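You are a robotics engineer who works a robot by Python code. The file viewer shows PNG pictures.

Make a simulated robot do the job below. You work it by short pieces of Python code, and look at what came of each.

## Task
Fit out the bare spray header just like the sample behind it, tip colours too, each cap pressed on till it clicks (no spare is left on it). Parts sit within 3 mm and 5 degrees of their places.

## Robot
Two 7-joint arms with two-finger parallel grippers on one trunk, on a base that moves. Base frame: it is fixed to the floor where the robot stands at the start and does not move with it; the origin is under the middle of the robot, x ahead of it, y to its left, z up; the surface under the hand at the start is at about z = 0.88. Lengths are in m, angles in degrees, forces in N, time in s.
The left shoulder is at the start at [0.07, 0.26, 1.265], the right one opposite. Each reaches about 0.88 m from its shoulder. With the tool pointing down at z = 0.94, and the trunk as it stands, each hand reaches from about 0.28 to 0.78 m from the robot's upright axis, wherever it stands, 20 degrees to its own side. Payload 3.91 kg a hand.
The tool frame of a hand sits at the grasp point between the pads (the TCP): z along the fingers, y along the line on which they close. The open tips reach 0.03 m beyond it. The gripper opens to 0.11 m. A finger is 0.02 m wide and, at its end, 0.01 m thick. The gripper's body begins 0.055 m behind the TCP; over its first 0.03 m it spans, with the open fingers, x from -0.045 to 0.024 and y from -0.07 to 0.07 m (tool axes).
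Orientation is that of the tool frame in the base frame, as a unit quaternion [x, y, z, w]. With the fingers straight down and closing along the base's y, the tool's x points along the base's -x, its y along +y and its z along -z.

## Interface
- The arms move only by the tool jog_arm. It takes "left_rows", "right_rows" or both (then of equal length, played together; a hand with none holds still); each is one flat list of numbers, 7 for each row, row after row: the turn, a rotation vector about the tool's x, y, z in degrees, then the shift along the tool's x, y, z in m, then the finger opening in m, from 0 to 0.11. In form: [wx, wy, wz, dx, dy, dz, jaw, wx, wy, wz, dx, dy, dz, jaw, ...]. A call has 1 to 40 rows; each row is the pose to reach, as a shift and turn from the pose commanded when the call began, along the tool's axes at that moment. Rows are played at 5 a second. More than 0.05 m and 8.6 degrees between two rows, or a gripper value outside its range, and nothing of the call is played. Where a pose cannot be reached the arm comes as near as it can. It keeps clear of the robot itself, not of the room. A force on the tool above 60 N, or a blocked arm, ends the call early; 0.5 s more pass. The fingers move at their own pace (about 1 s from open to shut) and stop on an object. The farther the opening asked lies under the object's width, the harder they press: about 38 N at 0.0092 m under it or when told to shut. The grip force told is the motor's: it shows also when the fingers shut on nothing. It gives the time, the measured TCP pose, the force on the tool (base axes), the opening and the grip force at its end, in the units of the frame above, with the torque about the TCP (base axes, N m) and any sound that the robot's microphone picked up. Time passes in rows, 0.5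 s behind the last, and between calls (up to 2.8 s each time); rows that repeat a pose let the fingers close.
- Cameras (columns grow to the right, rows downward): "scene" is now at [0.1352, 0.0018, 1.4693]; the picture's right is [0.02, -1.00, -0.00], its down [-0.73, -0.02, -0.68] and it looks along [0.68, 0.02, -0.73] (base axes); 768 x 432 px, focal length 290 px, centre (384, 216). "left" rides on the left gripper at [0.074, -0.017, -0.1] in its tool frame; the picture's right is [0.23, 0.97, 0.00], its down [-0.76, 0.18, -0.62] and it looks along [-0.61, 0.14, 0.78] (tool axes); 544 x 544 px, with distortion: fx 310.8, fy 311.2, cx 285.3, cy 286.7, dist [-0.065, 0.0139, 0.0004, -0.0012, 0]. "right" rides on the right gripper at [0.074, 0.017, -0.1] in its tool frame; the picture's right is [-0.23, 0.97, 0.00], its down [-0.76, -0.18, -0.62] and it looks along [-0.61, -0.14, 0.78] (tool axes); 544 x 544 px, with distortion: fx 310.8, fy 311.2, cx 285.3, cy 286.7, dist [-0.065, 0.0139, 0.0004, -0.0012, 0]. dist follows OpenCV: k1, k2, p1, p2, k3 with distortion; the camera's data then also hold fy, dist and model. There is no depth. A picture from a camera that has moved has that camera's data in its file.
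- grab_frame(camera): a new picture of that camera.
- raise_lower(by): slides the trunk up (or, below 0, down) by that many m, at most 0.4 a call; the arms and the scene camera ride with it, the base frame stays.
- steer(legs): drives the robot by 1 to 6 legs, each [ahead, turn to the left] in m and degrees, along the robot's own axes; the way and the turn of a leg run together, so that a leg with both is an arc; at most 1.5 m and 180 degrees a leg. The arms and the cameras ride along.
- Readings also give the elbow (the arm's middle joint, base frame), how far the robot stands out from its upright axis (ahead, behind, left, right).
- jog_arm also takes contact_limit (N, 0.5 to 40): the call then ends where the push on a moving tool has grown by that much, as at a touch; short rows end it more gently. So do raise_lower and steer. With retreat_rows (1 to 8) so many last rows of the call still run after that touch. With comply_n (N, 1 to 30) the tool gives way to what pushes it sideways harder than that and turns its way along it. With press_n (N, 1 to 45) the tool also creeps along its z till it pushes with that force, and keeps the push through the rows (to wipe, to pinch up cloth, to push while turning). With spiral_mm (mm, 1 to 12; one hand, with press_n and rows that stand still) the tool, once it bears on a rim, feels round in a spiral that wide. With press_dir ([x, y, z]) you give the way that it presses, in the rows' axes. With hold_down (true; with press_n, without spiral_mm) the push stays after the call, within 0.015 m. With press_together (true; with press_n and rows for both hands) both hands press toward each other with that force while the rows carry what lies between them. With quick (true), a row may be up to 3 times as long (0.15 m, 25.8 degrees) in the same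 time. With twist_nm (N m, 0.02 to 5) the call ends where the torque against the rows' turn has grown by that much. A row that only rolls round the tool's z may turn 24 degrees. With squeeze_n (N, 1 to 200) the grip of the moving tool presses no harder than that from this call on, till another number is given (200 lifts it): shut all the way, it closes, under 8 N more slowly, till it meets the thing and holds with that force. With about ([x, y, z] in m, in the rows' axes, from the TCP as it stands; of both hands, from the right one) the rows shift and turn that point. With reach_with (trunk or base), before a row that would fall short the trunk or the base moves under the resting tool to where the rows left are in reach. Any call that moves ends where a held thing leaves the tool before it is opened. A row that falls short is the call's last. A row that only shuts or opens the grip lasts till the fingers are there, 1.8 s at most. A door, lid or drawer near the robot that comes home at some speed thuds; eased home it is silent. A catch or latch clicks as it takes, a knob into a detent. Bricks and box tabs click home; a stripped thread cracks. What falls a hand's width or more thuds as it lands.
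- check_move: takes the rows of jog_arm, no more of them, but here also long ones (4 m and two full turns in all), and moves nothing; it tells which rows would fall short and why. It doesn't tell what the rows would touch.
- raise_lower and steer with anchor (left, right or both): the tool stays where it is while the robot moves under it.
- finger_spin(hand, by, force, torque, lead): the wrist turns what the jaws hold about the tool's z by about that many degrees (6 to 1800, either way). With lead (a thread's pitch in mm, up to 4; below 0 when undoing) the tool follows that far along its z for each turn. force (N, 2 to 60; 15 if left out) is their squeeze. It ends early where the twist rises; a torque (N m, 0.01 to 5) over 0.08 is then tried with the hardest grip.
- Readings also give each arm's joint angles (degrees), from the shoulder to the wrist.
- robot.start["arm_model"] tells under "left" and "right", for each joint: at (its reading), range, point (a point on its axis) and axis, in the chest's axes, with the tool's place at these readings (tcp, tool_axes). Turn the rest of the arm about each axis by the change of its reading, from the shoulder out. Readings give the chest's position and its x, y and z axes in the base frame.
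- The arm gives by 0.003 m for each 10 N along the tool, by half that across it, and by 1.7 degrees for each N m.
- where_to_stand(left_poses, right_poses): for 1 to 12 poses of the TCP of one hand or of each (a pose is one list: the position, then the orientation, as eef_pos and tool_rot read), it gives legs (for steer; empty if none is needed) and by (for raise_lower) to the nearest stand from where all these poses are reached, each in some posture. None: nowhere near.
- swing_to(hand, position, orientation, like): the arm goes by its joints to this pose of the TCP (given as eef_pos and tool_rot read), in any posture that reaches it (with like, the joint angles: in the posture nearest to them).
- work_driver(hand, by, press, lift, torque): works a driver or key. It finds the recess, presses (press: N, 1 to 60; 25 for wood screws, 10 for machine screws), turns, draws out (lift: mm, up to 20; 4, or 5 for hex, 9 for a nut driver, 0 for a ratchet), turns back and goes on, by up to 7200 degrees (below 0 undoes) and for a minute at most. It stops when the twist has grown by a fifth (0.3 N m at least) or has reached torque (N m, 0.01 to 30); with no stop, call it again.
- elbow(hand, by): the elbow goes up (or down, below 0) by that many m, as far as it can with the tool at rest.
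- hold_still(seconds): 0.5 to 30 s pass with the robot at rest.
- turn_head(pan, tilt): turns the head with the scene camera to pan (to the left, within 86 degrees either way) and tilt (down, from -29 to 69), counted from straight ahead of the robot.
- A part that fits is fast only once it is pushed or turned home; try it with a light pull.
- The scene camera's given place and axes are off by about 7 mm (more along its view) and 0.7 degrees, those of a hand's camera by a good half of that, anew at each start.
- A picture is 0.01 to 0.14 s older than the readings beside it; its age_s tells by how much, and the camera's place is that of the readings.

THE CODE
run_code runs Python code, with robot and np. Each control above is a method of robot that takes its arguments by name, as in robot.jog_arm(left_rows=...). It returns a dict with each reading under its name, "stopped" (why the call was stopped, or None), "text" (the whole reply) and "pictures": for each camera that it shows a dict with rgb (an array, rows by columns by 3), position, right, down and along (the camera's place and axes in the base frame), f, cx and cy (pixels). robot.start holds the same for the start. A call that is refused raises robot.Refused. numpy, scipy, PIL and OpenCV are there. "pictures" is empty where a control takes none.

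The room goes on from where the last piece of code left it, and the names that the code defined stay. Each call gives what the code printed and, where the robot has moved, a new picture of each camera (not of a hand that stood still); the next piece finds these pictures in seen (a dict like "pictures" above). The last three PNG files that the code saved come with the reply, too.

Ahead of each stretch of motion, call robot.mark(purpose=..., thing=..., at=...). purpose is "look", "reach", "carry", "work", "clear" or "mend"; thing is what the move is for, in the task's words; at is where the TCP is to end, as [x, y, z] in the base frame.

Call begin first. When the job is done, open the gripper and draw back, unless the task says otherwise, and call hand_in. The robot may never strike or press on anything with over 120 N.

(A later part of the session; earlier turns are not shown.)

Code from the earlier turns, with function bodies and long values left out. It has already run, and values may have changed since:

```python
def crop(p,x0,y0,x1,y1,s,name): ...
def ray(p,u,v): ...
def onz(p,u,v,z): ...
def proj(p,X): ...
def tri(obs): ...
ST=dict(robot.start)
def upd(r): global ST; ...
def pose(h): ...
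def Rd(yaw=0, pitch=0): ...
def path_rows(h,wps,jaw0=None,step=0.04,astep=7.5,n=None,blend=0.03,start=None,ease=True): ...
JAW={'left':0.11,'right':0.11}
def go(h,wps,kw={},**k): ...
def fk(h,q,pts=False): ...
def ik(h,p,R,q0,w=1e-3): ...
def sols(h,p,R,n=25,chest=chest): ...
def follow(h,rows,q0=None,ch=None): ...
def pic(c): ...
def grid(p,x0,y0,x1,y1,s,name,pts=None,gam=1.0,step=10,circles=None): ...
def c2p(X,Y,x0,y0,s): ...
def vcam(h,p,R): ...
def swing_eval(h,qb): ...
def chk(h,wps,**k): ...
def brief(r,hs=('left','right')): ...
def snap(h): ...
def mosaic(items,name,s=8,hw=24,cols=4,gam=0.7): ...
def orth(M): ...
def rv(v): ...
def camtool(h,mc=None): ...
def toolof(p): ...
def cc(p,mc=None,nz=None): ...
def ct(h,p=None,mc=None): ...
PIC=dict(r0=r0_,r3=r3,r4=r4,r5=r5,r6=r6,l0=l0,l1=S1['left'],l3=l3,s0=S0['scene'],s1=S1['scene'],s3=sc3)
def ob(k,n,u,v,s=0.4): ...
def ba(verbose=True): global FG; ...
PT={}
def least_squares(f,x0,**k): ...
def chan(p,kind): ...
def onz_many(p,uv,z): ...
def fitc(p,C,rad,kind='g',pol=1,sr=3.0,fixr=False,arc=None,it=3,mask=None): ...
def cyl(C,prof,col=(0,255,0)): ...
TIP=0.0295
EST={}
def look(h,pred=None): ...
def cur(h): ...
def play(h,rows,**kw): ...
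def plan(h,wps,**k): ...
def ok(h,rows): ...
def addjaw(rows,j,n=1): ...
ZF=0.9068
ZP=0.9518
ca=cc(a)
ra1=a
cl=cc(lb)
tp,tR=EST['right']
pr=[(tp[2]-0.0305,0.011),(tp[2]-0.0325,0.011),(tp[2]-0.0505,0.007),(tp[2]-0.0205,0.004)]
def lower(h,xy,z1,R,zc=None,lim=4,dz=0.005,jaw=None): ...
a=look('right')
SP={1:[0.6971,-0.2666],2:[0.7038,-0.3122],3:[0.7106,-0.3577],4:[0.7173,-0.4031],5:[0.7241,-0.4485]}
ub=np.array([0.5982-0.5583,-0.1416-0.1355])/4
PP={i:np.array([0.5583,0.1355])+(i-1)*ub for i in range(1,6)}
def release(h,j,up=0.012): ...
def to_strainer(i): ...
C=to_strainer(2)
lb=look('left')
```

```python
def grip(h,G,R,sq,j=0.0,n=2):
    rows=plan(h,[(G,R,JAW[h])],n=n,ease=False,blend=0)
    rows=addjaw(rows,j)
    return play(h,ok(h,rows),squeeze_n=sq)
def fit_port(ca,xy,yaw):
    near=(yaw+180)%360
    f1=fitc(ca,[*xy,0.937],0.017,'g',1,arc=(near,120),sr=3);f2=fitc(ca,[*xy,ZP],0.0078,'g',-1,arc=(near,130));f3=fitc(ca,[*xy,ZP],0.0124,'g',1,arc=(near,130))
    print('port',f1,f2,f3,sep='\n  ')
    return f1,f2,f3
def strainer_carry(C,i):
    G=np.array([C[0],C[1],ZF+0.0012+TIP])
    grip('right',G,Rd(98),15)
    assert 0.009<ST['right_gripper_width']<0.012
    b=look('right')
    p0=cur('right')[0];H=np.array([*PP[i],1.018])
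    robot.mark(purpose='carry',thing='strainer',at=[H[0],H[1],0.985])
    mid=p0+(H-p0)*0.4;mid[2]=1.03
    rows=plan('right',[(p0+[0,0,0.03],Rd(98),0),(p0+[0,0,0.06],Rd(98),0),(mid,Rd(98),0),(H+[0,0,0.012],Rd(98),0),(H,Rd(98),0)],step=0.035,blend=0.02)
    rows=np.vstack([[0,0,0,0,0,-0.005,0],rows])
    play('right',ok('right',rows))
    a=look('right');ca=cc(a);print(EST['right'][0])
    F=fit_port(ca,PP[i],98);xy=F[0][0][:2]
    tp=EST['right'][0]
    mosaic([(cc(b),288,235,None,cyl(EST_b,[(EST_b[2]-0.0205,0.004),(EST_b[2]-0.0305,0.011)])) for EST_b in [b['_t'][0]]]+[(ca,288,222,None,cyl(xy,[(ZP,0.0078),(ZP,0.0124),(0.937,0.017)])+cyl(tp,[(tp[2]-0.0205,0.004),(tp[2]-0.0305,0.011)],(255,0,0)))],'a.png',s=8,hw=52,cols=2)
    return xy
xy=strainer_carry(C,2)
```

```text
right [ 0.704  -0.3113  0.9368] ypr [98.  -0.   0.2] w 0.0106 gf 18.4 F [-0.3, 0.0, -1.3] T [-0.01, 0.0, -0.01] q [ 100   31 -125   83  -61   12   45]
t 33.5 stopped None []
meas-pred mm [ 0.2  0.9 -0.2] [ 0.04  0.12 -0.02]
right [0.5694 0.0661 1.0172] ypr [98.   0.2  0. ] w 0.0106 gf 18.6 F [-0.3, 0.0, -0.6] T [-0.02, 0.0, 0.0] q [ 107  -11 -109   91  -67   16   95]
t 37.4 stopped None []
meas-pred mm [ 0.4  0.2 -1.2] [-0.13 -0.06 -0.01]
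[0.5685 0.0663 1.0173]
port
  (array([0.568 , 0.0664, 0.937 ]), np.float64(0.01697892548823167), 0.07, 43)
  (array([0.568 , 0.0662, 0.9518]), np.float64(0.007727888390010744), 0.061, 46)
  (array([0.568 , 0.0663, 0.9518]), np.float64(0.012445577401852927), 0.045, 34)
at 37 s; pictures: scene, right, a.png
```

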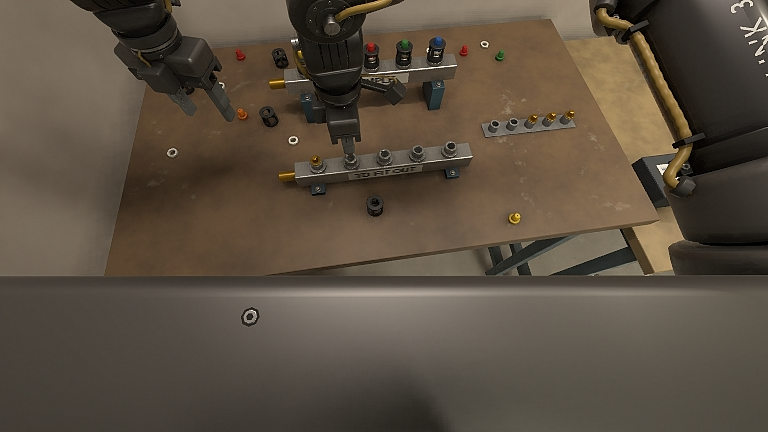

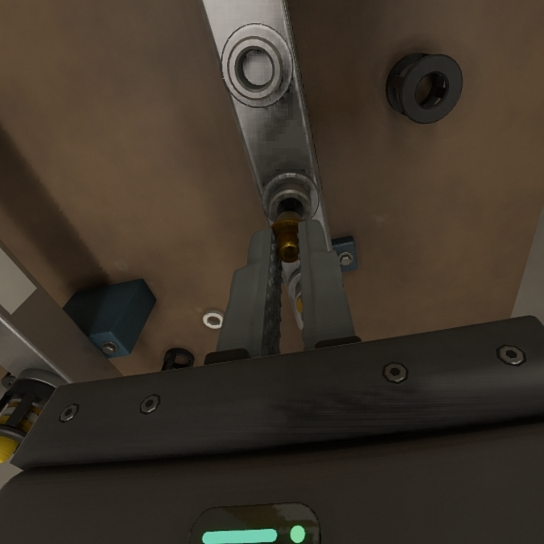

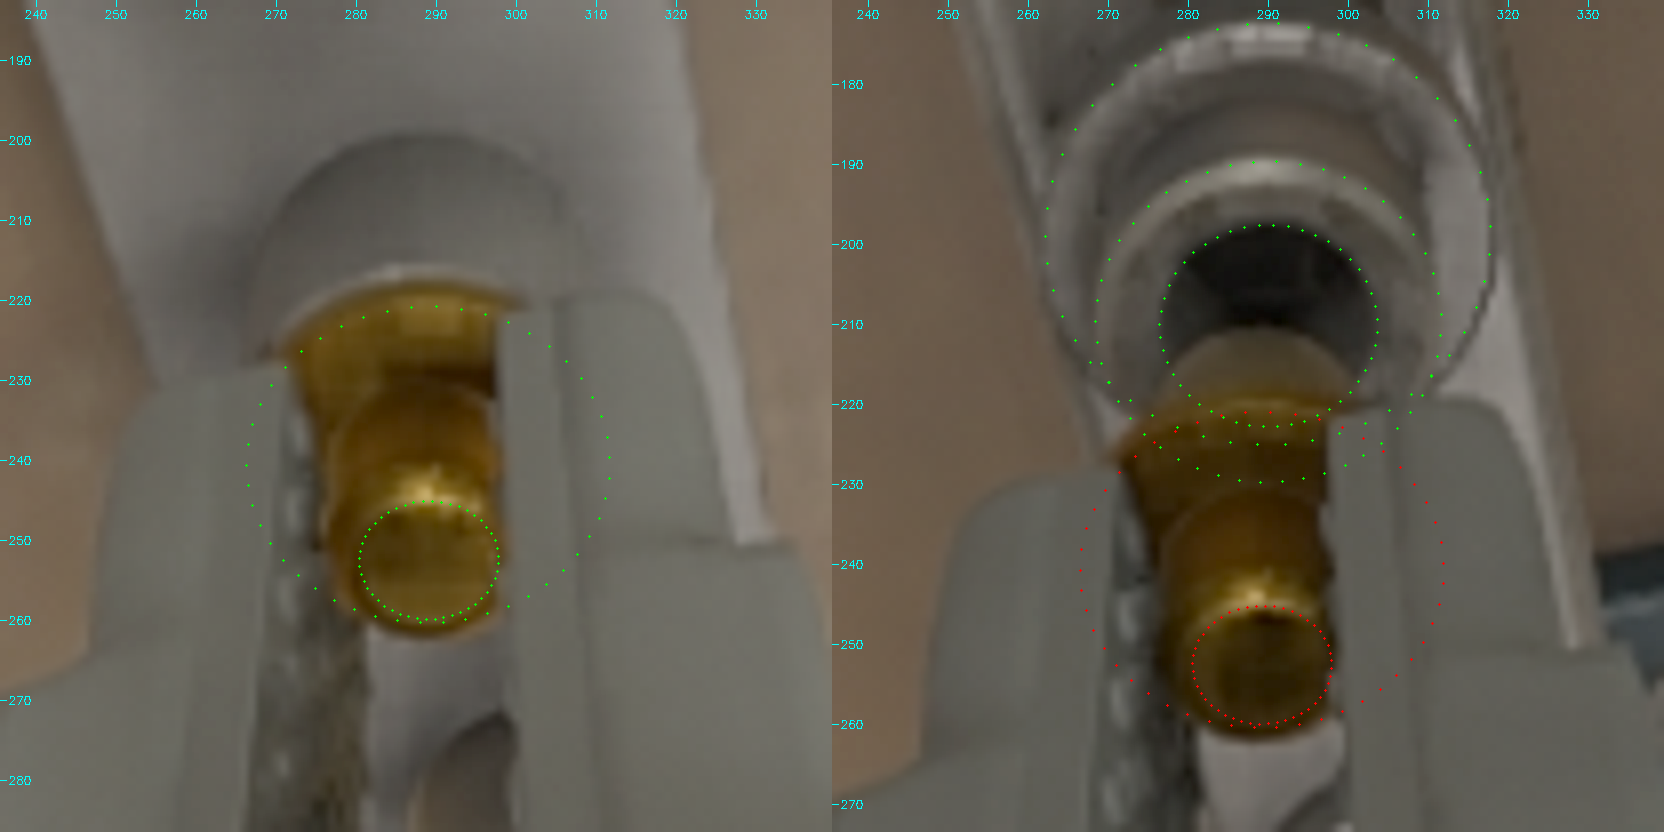

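```python
ra2=snap('right');ra2['_t']=(EST['right'][0],EST['right'][1].as_matrix())
def seat_strainer(xy):
    off=Rd(98).apply([0.0003,-0.0002,0])[:2]
    lower('right',np.array(xy)-off,0.982,Rd(98),zc=cur('right')[0][2]-0.008)
    a=look('right');z=EST['right'][0][2];print('z',z)
    assert z<0.9875
    release('right',0.024)
seat_strainer(xy)
C=to_strainer(3)
```

```text
right [0.567  0.0666 0.9845] ypr [98.   0.2  0. ] w 0.0106 gf 17.9 F [1.5, -0.9, 0.7] T [0.05, -0.02, 0.01] q [ 103  -12 -111   90  -66   13   94]
t 39.7 stopped stopped in row 8 (right hand): the force on the tool changed by as much as was asked; the commanded pose now lies on the row's line, as far along as the tool got ["stopped in row 8 (right hand): the force on the tool changed by as much as was asked; the commanded pose now lies on the row's line, as far along as the tool got"]
z 0.9852022730620216
right [0.5672 0.0668 0.9843] ypr [97.9  0.2  0. ] w 0.0239 gf 0.1 F [-0.2, -0.6, 0.8] T [-0.01, 0.0, -0.03] q [ 103  -12 -111   90  -66   13   94]
t 40.2 stopped None []
right [ 0.7104 -0.3594  0.9452] ypr [98.   0.1  0.1] w 0.0239 gf 0.1 F [-0.6, 0.3, 1.2] T [0.05, 0.01, -0.02] q [ 101   35 -126   80  -62   14   38]
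t 44.2 stopped None []
meas-pred mm [-0.2 -0.6 -0.5] [-0.12  0.03 -0.01]
(array([ 0.7101, -0.3567,  0.9068]), np.float64(0.011127071513218189), 0.147, 48) [ 0.7105 -0.3581  0.9455]
at 44 s; pictures: scene, right, a.png
```

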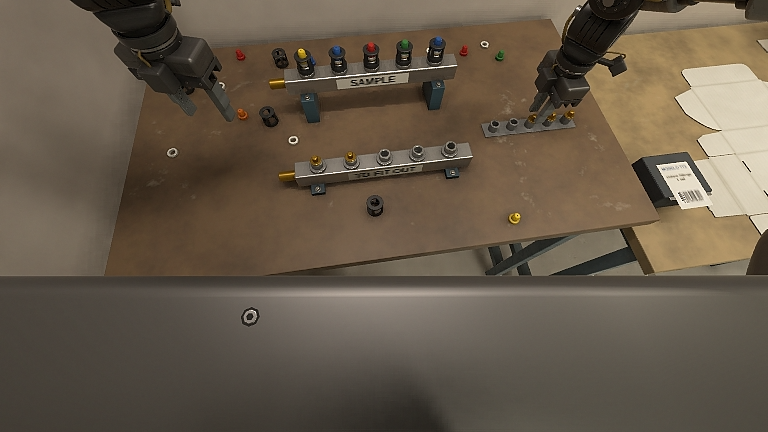

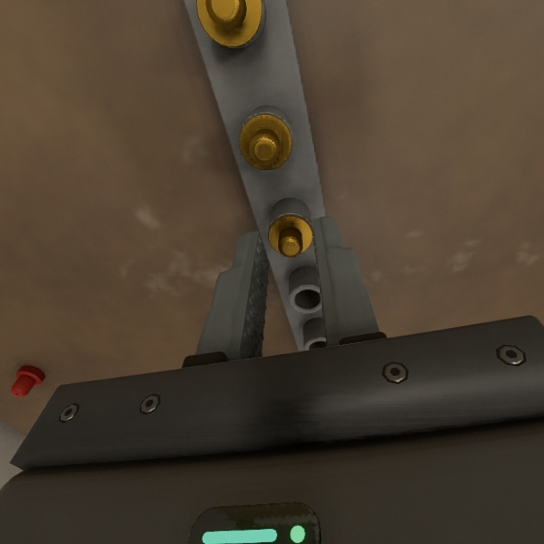

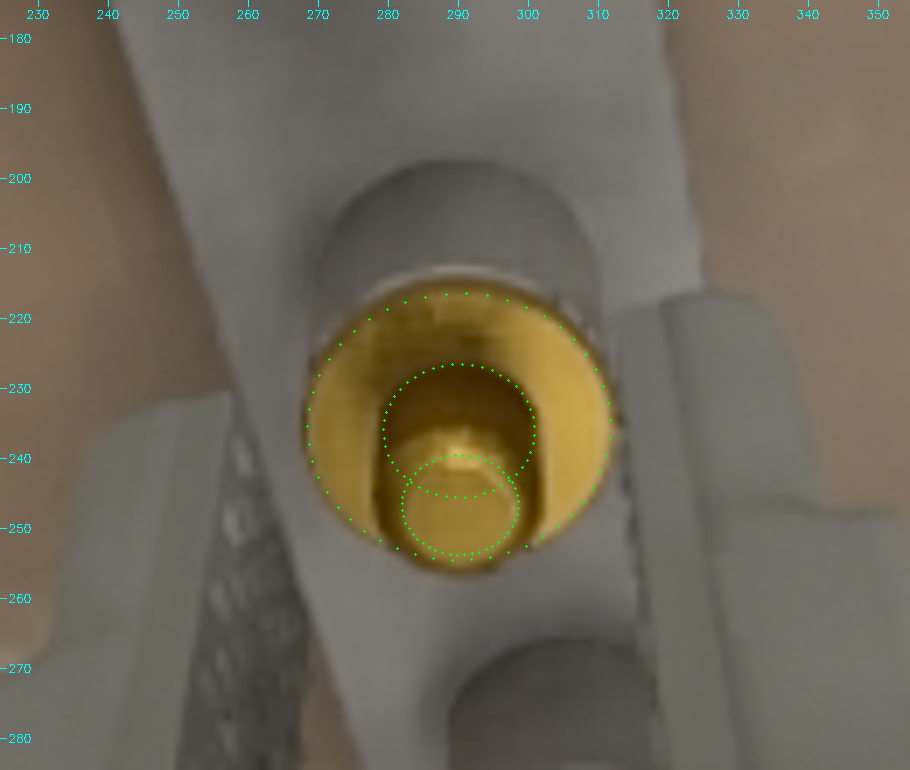

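```python
xy=strainer_carry(C,3)
ra3=snap('right');ra3['_t']=(EST['right'][0],EST['right'][1].as_matrix())
```

```text
right [ 0.7105 -0.358   0.9375] ypr [98.  -0.3 -0. ] w 0.0109 gf 18.3 F [-0.3, -0.6, 1.1] T [0.01, -0.01, 0.02] q [ 100   34 -125   79  -62   13   38]
t 46.2 stopped None []
meas-pred mm [-0.5 -1.2  0.3] [ 0.36  0.07 -0.02]
right [ 0.5781 -0.002   1.0158] ypr [98.   0.4  0.1] w 0.0109 gf 18.3 F [0.0, 0.5, -0.3] T [0.0, -0.01, 0.01] q [ 106   -1 -110  101  -67   13   93]
t 49.8 stopped None []
meas-pred mm [-0.6  0.6 -1.8] [-0.33  0.08 -0.03]
[ 0.5779 -0.0027  1.0169]
port
  (array([ 0.5778, -0.0027,  0.937 ]), np.float64(0.016955689170599864), 0.089, 48)
  (array([ 0.5779, -0.0028,  0.9518]), np.float64(0.00774294123312974), 0.059, 43)
  (array([ 0.5779, -0.0019,  0.9518]), np.float64(0.013255329874744197), 0.1, 35)
at 50 s; pictures: scene, right, a.png
```

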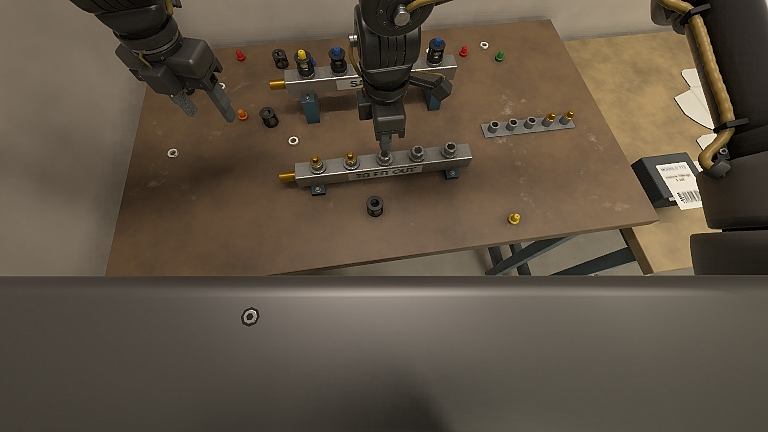

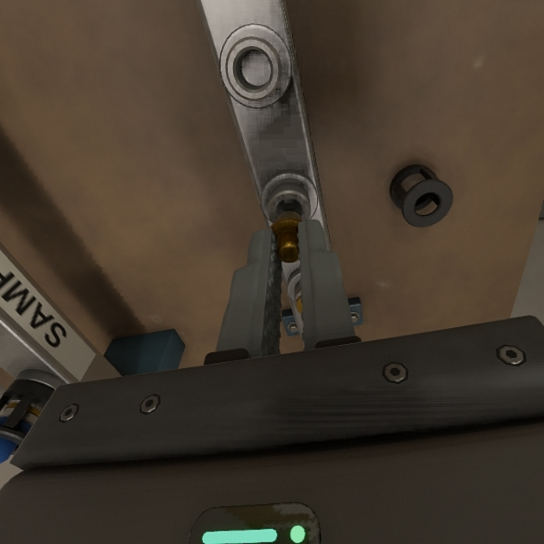

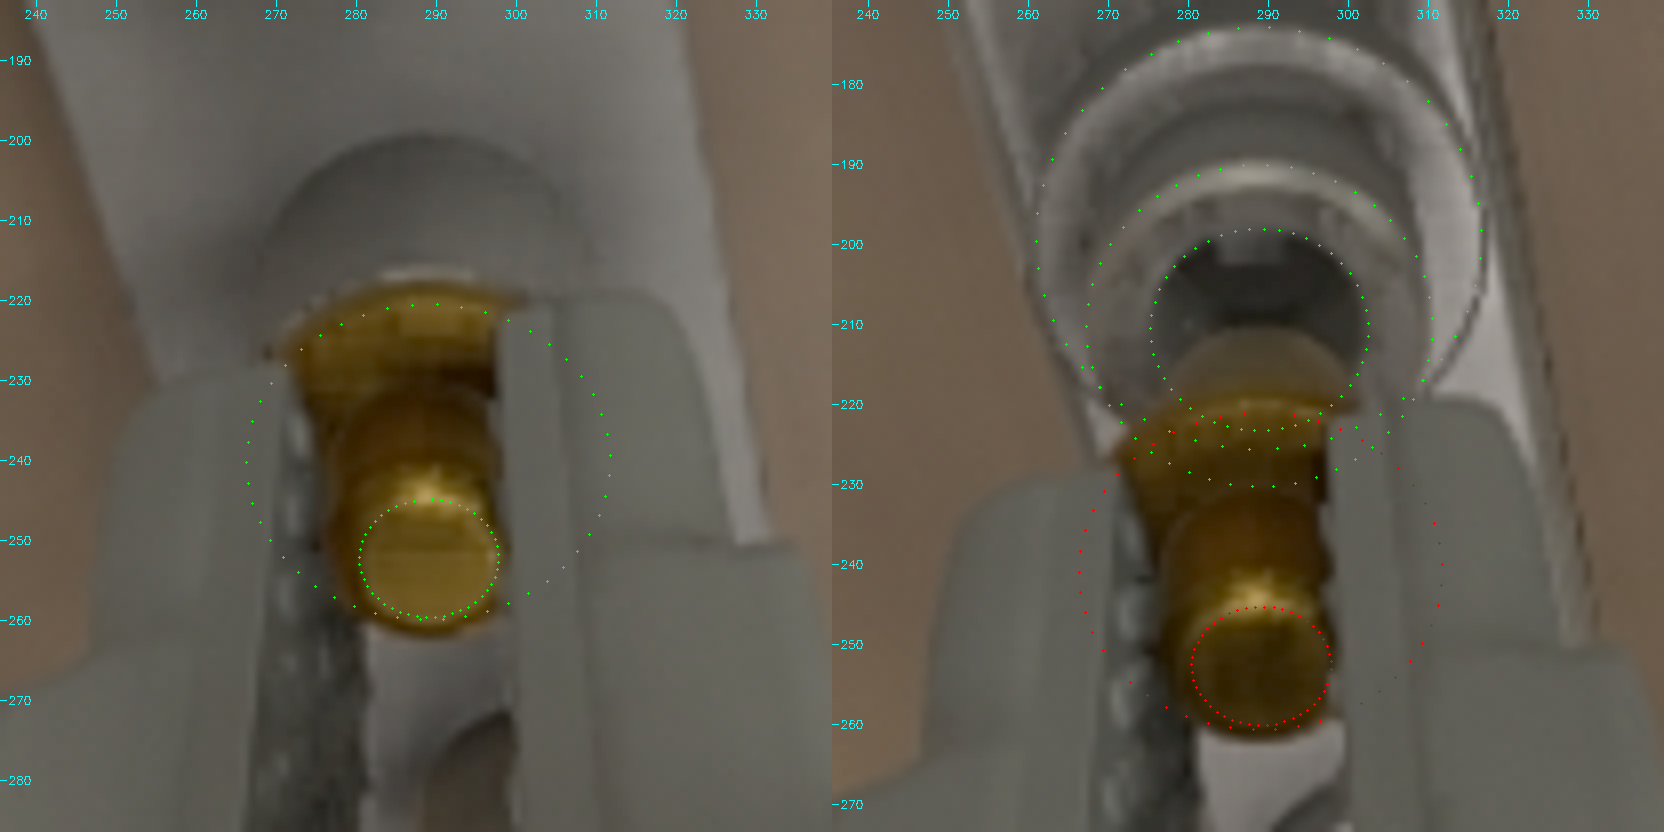

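```python
seat_strainer(xy)
C=to_strainer(4)
```

```text
right [ 0.5779 -0.0018  0.984 ] ypr [98.  -0.2  0.1] w 0.0109 gf 18.2 F [0.4, 0.2, 0.2] T [0.03, 0.02, -0.02] q [ 103   -1 -112  100  -66    9   93]
t 52.0 stopped stopped in row 7 (right hand): the force on the tool changed by as much as was asked; the commanded pose now lies on the row's line, as far along as the tool got ["stopped in row 7 (right hand): the force on the tool changed by as much as was asked; the commanded pose now lies on the row's line, as far along as the tool got"]
z 0.9846744056559982
right [ 0.5802 -0.0018  0.9849] ypr [98.  -0.2 -0. ] w 0.0238 gf 0.1 F [0.7, -0.2, 0.8] T [0.01, 0.0, 0.01] q [ 103   -1 -112  100  -66    9   92]
t 52.5 stopped None []
right [ 0.7164 -0.4038  0.9473] ypr [98.   0.2 -0.2] w 0.0238 gf 0.0 F [-0.8, -0.2, -0.8] T [-0.01, -0.02, -0.01] q [  99   38 -124   74  -65   15   29]
t 56.5 stopped None []
meas-pred mm [-1.3 -1.   2.4] [-0.12 -0.2   0.06]
(array([ 0.7161, -0.4038,  0.9068]), np.float64(0.011001942907801938), 0.099, 48) [ 0.7165 -0.4037  0.9472]
at 57 s; pictures: scene, right, a.png
```

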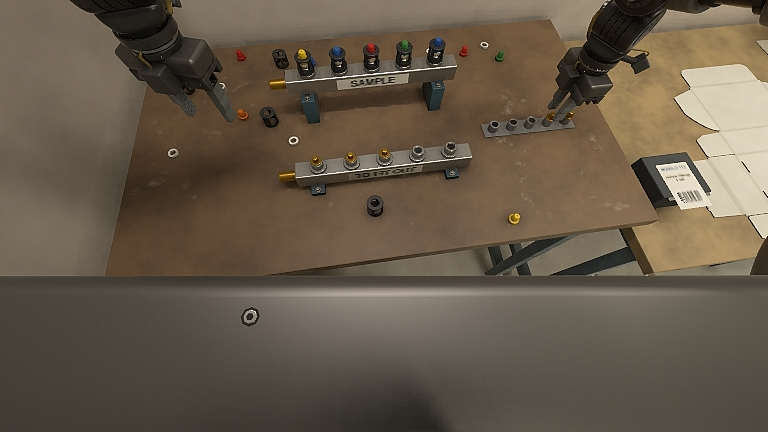

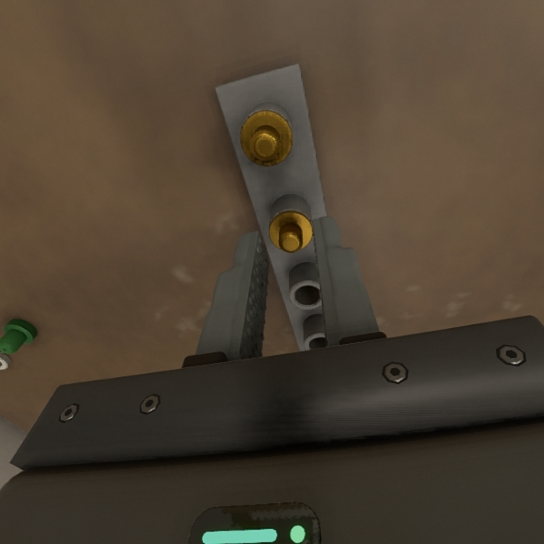

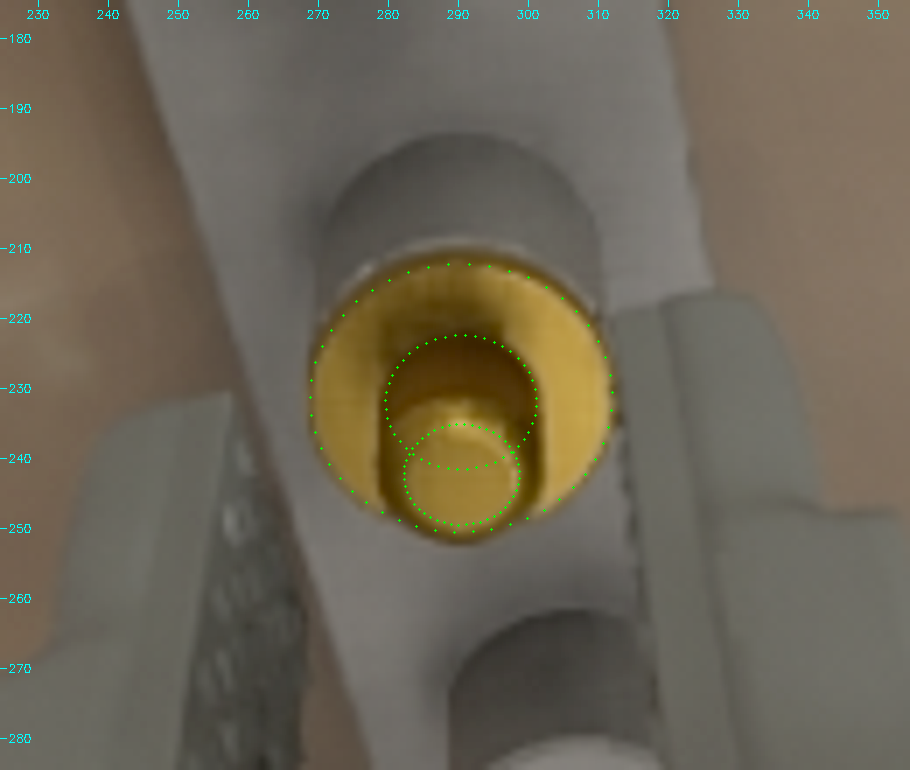

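```python
xy=strainer_carry(C,4)
ra4=snap('right');ra4['_t']=(EST['right'][0],EST['right'][1].as_matrix())
```

```text
right [ 0.7172 -0.4055  0.9374] ypr [98.   0.2 -0.2] w 0.0109 gf 13.8 F [-0.1, 0.9, -0.2] T [0.04, -0.04, 0.01] q [  98   38 -124   73  -64   14   29]
t 58.4 stopped None []
meas-pred mm [-0.  -1.1  0.9] [-0.08 -0.2  -0.01]
right [ 0.5903 -0.0713  1.0197] ypr [98.   0.1  0.3] w 0.0109 gf 13.3 F [-1.0, -0.3, -0.1] T [0.03, 0.0, 0.0] q [ 105   10 -108  106  -71   10   88]
t 62.1 stopped None []
meas-pred mm [1.7 1.  2.1] [-0.15  0.33 -0.05]
[ 0.5893 -0.0717  1.0193]
port
  (array([ 0.5873, -0.0717,  0.937 ]), np.float64(0.017008125175222613), 0.063, 45)
  (array([ 0.5872, -0.0708,  0.9518]), np.float64(0.00892508560775642), 0.173, 49)
  (array([ 0.5887, -0.0717,  0.9518]), np.float64(0.012522188573644203), 0.251, 37)
at 62 s; pictures: scene, right, a.png
```

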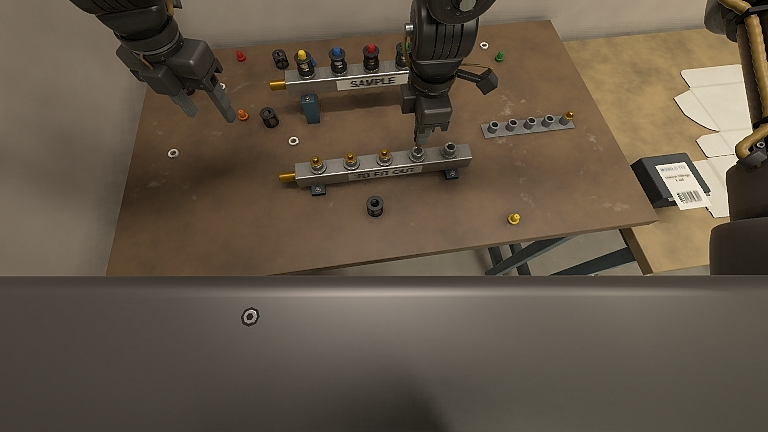

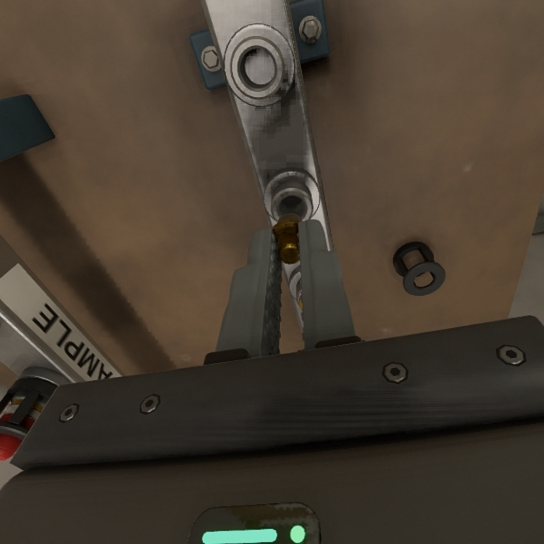

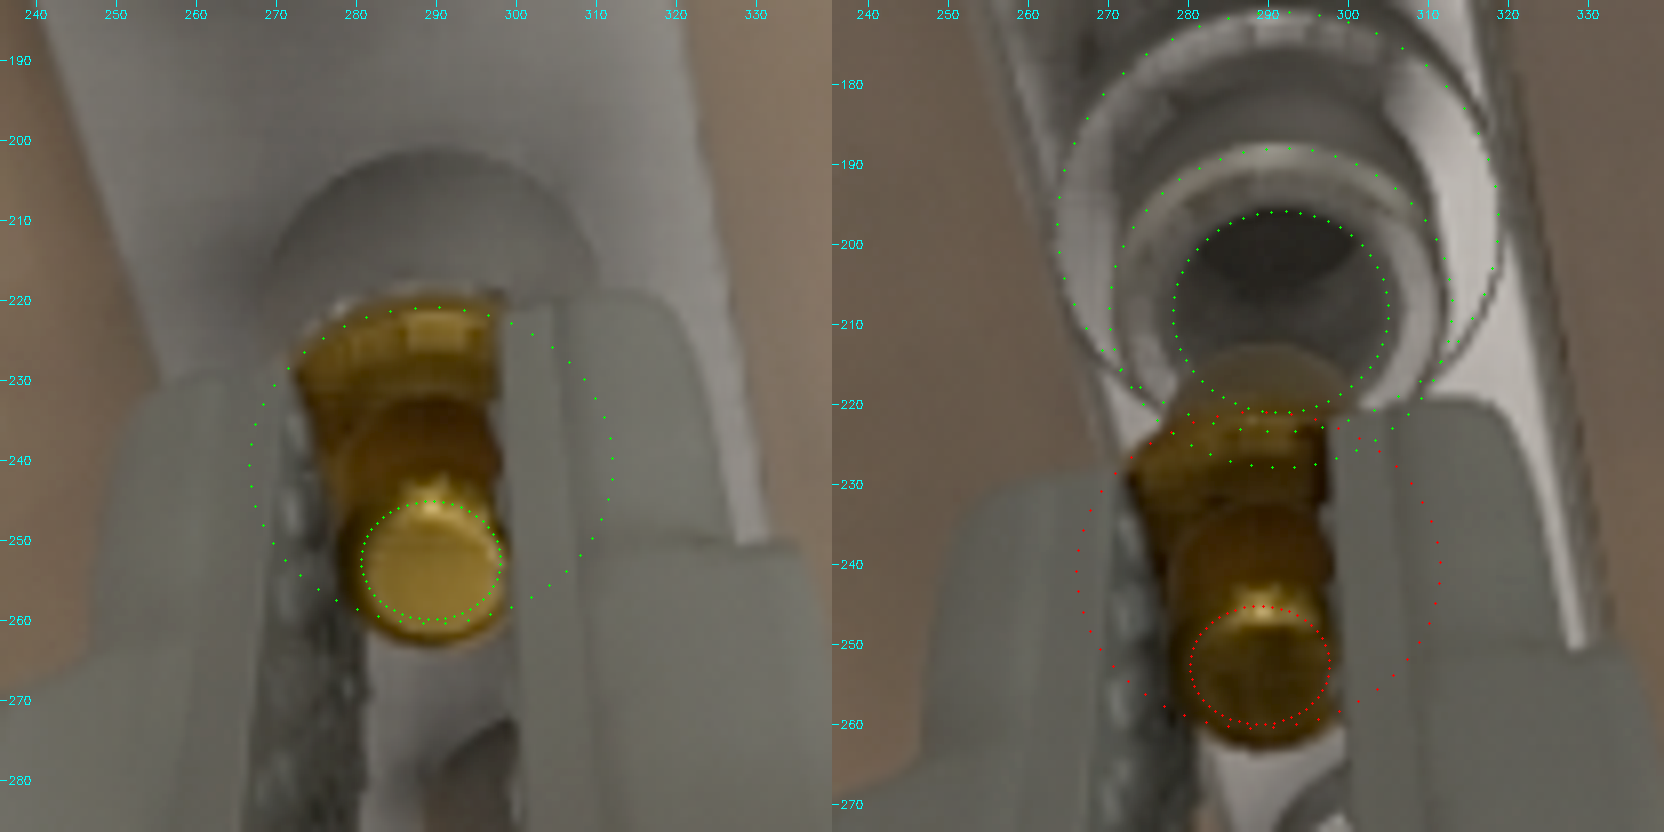

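```python
seat_strainer(xy+Rd(98).apply([0.0005,0,0])[:2])
C=to_strainer(5)
```

```text
right [ 0.5884 -0.0725  0.9865] ypr [97.9 -0.2 -0.3] w 0.0109 gf 13.0 F [0.2, 0.4, -0.3] T [-0.01, 0.0, -0.01] q [ 101   10 -110  106  -70    5   88]
t 64.4 stopped stopped in row 8 (right hand): the force on the tool changed by as much as was asked; the commanded pose now lies on the row's line, as far along as the tool got ["stopped in row 8 (right hand): the force on the tool changed by as much as was asked; the commanded pose now lies on the row's line, as far along as the tool got"]
z 0.9867738496680707
right [ 0.5871 -0.0732  0.9861] ypr [97.9 -0.2 -0.3] w 0.0239 gf 0.1 F [-1.1, -0.9, -0.8] T [-0.01, 0.02, 0.01] q [ 101   10 -110  106  -70    5   88]
t 64.9 stopped None []
right [ 0.7238 -0.4496  0.9462] ypr [98.   0.1  0.3] w 0.0239 gf 0.1 F [-0.1, 0.0, 0.5] T [0.0, 0.04, 0.01] q [  99   38 -126   66  -65   18   21]
t 68.6 stopped None []
meas-pred mm [-0.9 -0.3  0.9] [-0.12  0.27  0.06]
(array([ 0.7232, -0.4488,  0.9068]), np.float64(0.011159717289325409), 0.104, 48) [ 0.7236 -0.4487  0.9464]
at 69 s; pictures: scene, right, a.png
```

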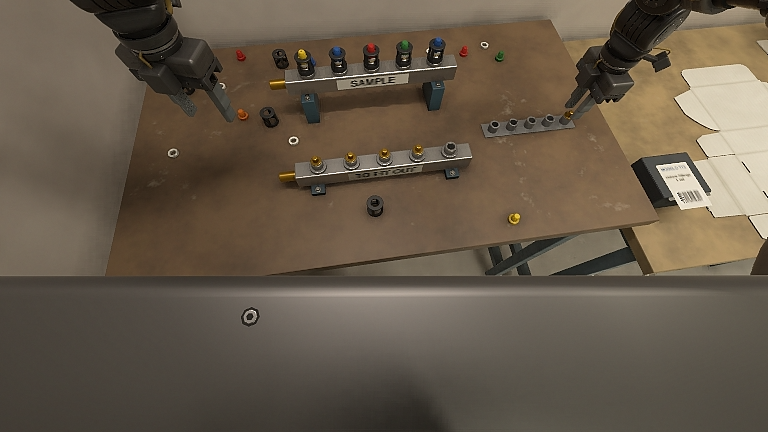

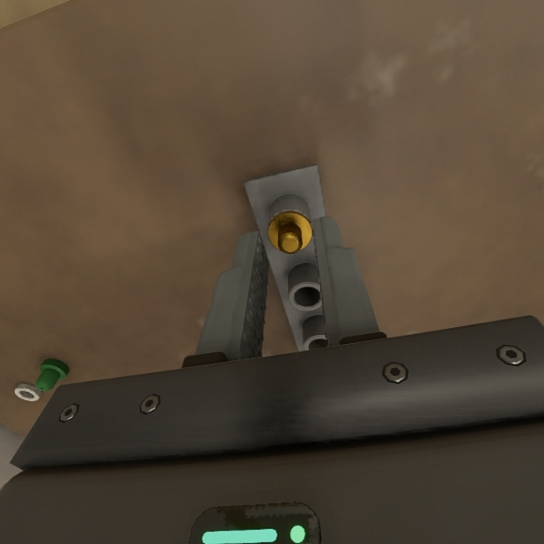

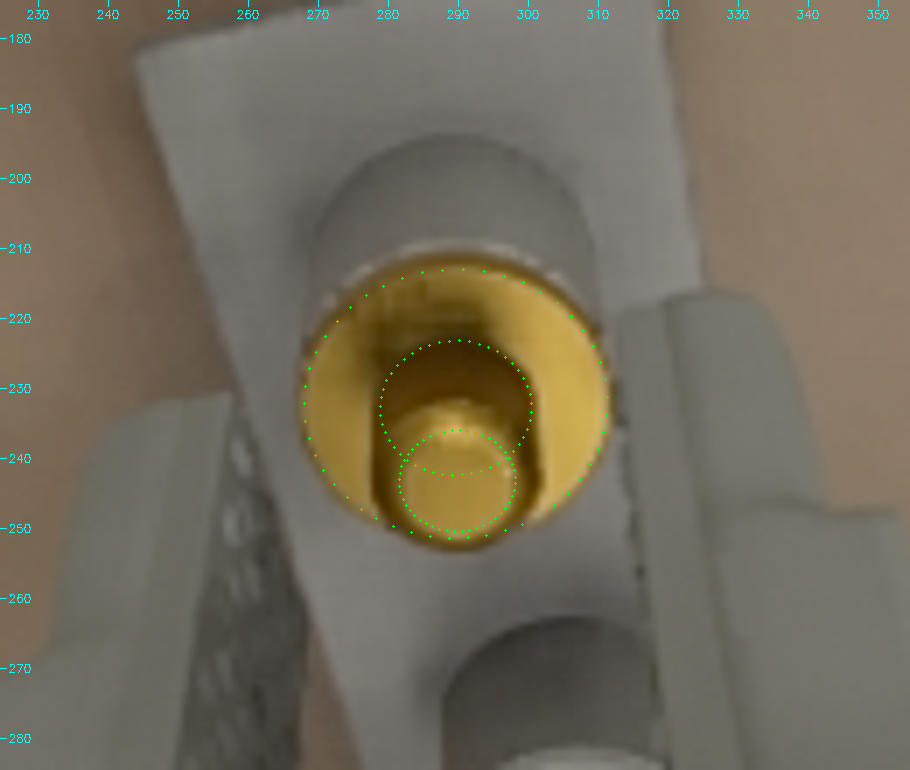

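```python
xy=strainer_carry(C,5)
ra5=snap('right');ra5['_t']=(EST['right'][0],EST['right'][1].as_matrix())
```

```text
right [ 0.7227 -0.4494  0.9375] ypr [97.9  0.2 -0.3] w 0.0108 gf 15.3 F [0.5, 0.6, 0.2] T [0.0, 0.01, 0.02] q [  98   39 -126   66  -63   17   22]
t 70.7 stopped None []
meas-pred mm [-0.7 -0.7  0.3] [-0.16 -0.35 -0.13]
right [ 0.5982 -0.1428  1.0182] ypr [97.9 -0.2  0.1] w 0.0108 gf 15.2 F [-0.5, 0.5, -0.5] T [-0.01, -0.02, 0.0] q [ 106   20 -111  111  -70    9   82]
t 74.2 stopped None []
meas-pred mm [ 0.1 -0.5  0.6] [ 0.24  0.13 -0.1 ]
[ 0.5982 -0.1419  1.0183]
port
  (array([ 0.5984, -0.1414,  0.937 ]), np.float64(0.016872500823403018), 0.112, 48)
  (array([ 0.5985, -0.1404,  0.9518]), np.float64(0.008855834303930617), 0.143, 50)
  (array([ 0.5985, -0.1425,  0.9518]), np.float64(0.011642289847230827), 0.122, 46)
at 74 s; pictures: scene, right, a.png
```

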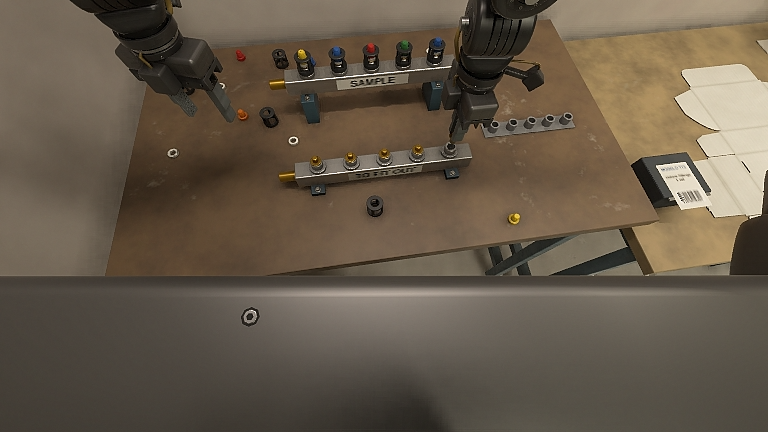

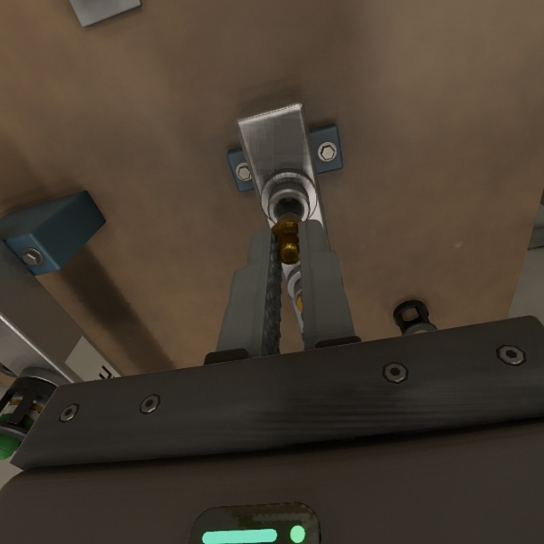

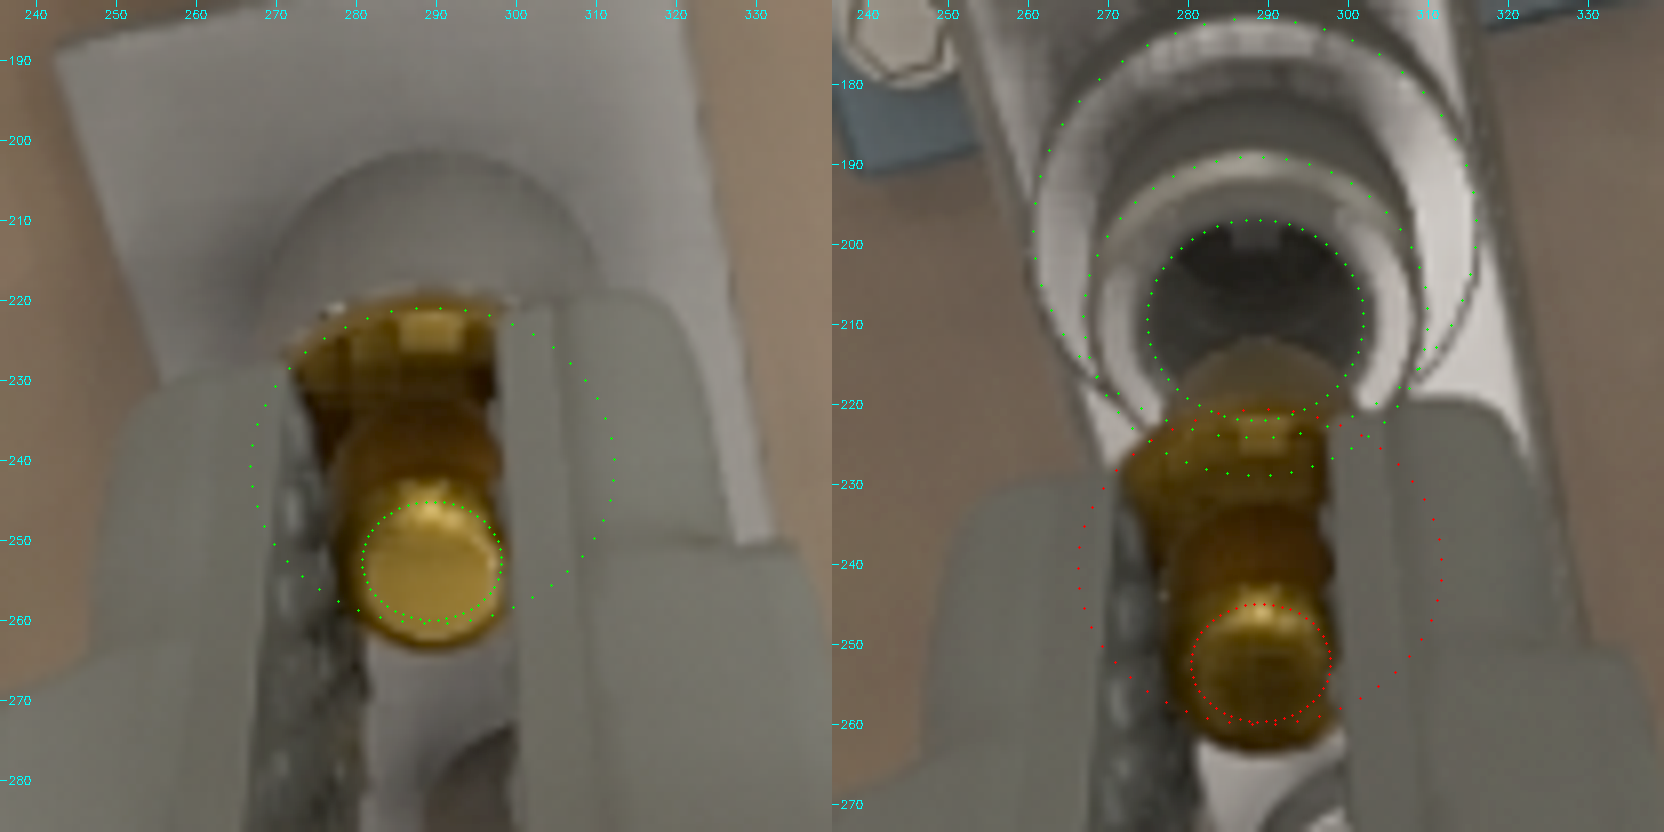

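```python
seat_strainer(xy+Rd(98).apply([0.0005,0,0])[:2])
s0c=cc(PIC['s0']);s1c=cc(PIC['s1'])
grid(s0c,200,340,300,432,8,'a.png',gam=0.7)
grid(s1c,120,40,260,190,6,'b.png',gam=0.7)
mosaic([(cc(ra2),425,88),(cc(ra3),421,195),(cc(ra4),419,268),(cc(ra1),147,320)],'c.png',s=7,hw=46,cols=2,gam=0.55)
```

```text
right [ 0.5998 -0.1418  0.985 ] ypr [98.2 -0.   0.2] w 0.0108 gf 15.0 F [0.2, -0.9, 0.6] T [0.0, 0.01, -0.03] q [ 102   19 -112  109  -69    5   81]
t 76.5 stopped stopped in row 8 (right hand): the force on the tool changed by as much as was asked; the commanded pose now lies on the row's line, as far along as the tool got ["stopped in row 8 (right hand): the force on the tool changed by as much as was asked; the commanded pose now lies on the row's line, as far along as the tool got"]
z 0.9858158389971567
right [ 0.5984 -0.1406  0.9846] ypr [98.2 -0.   0.2] w 0.0239 gf 0.0 F [-0.7, 0.0, -0.1] T [0.01, 0.02, 0.01] q [ 102   19 -112  110  -69    5   81]
t 77.3 stopped None []
at 77 s; pictures: scene, right, a.png, b.png, c.png
```

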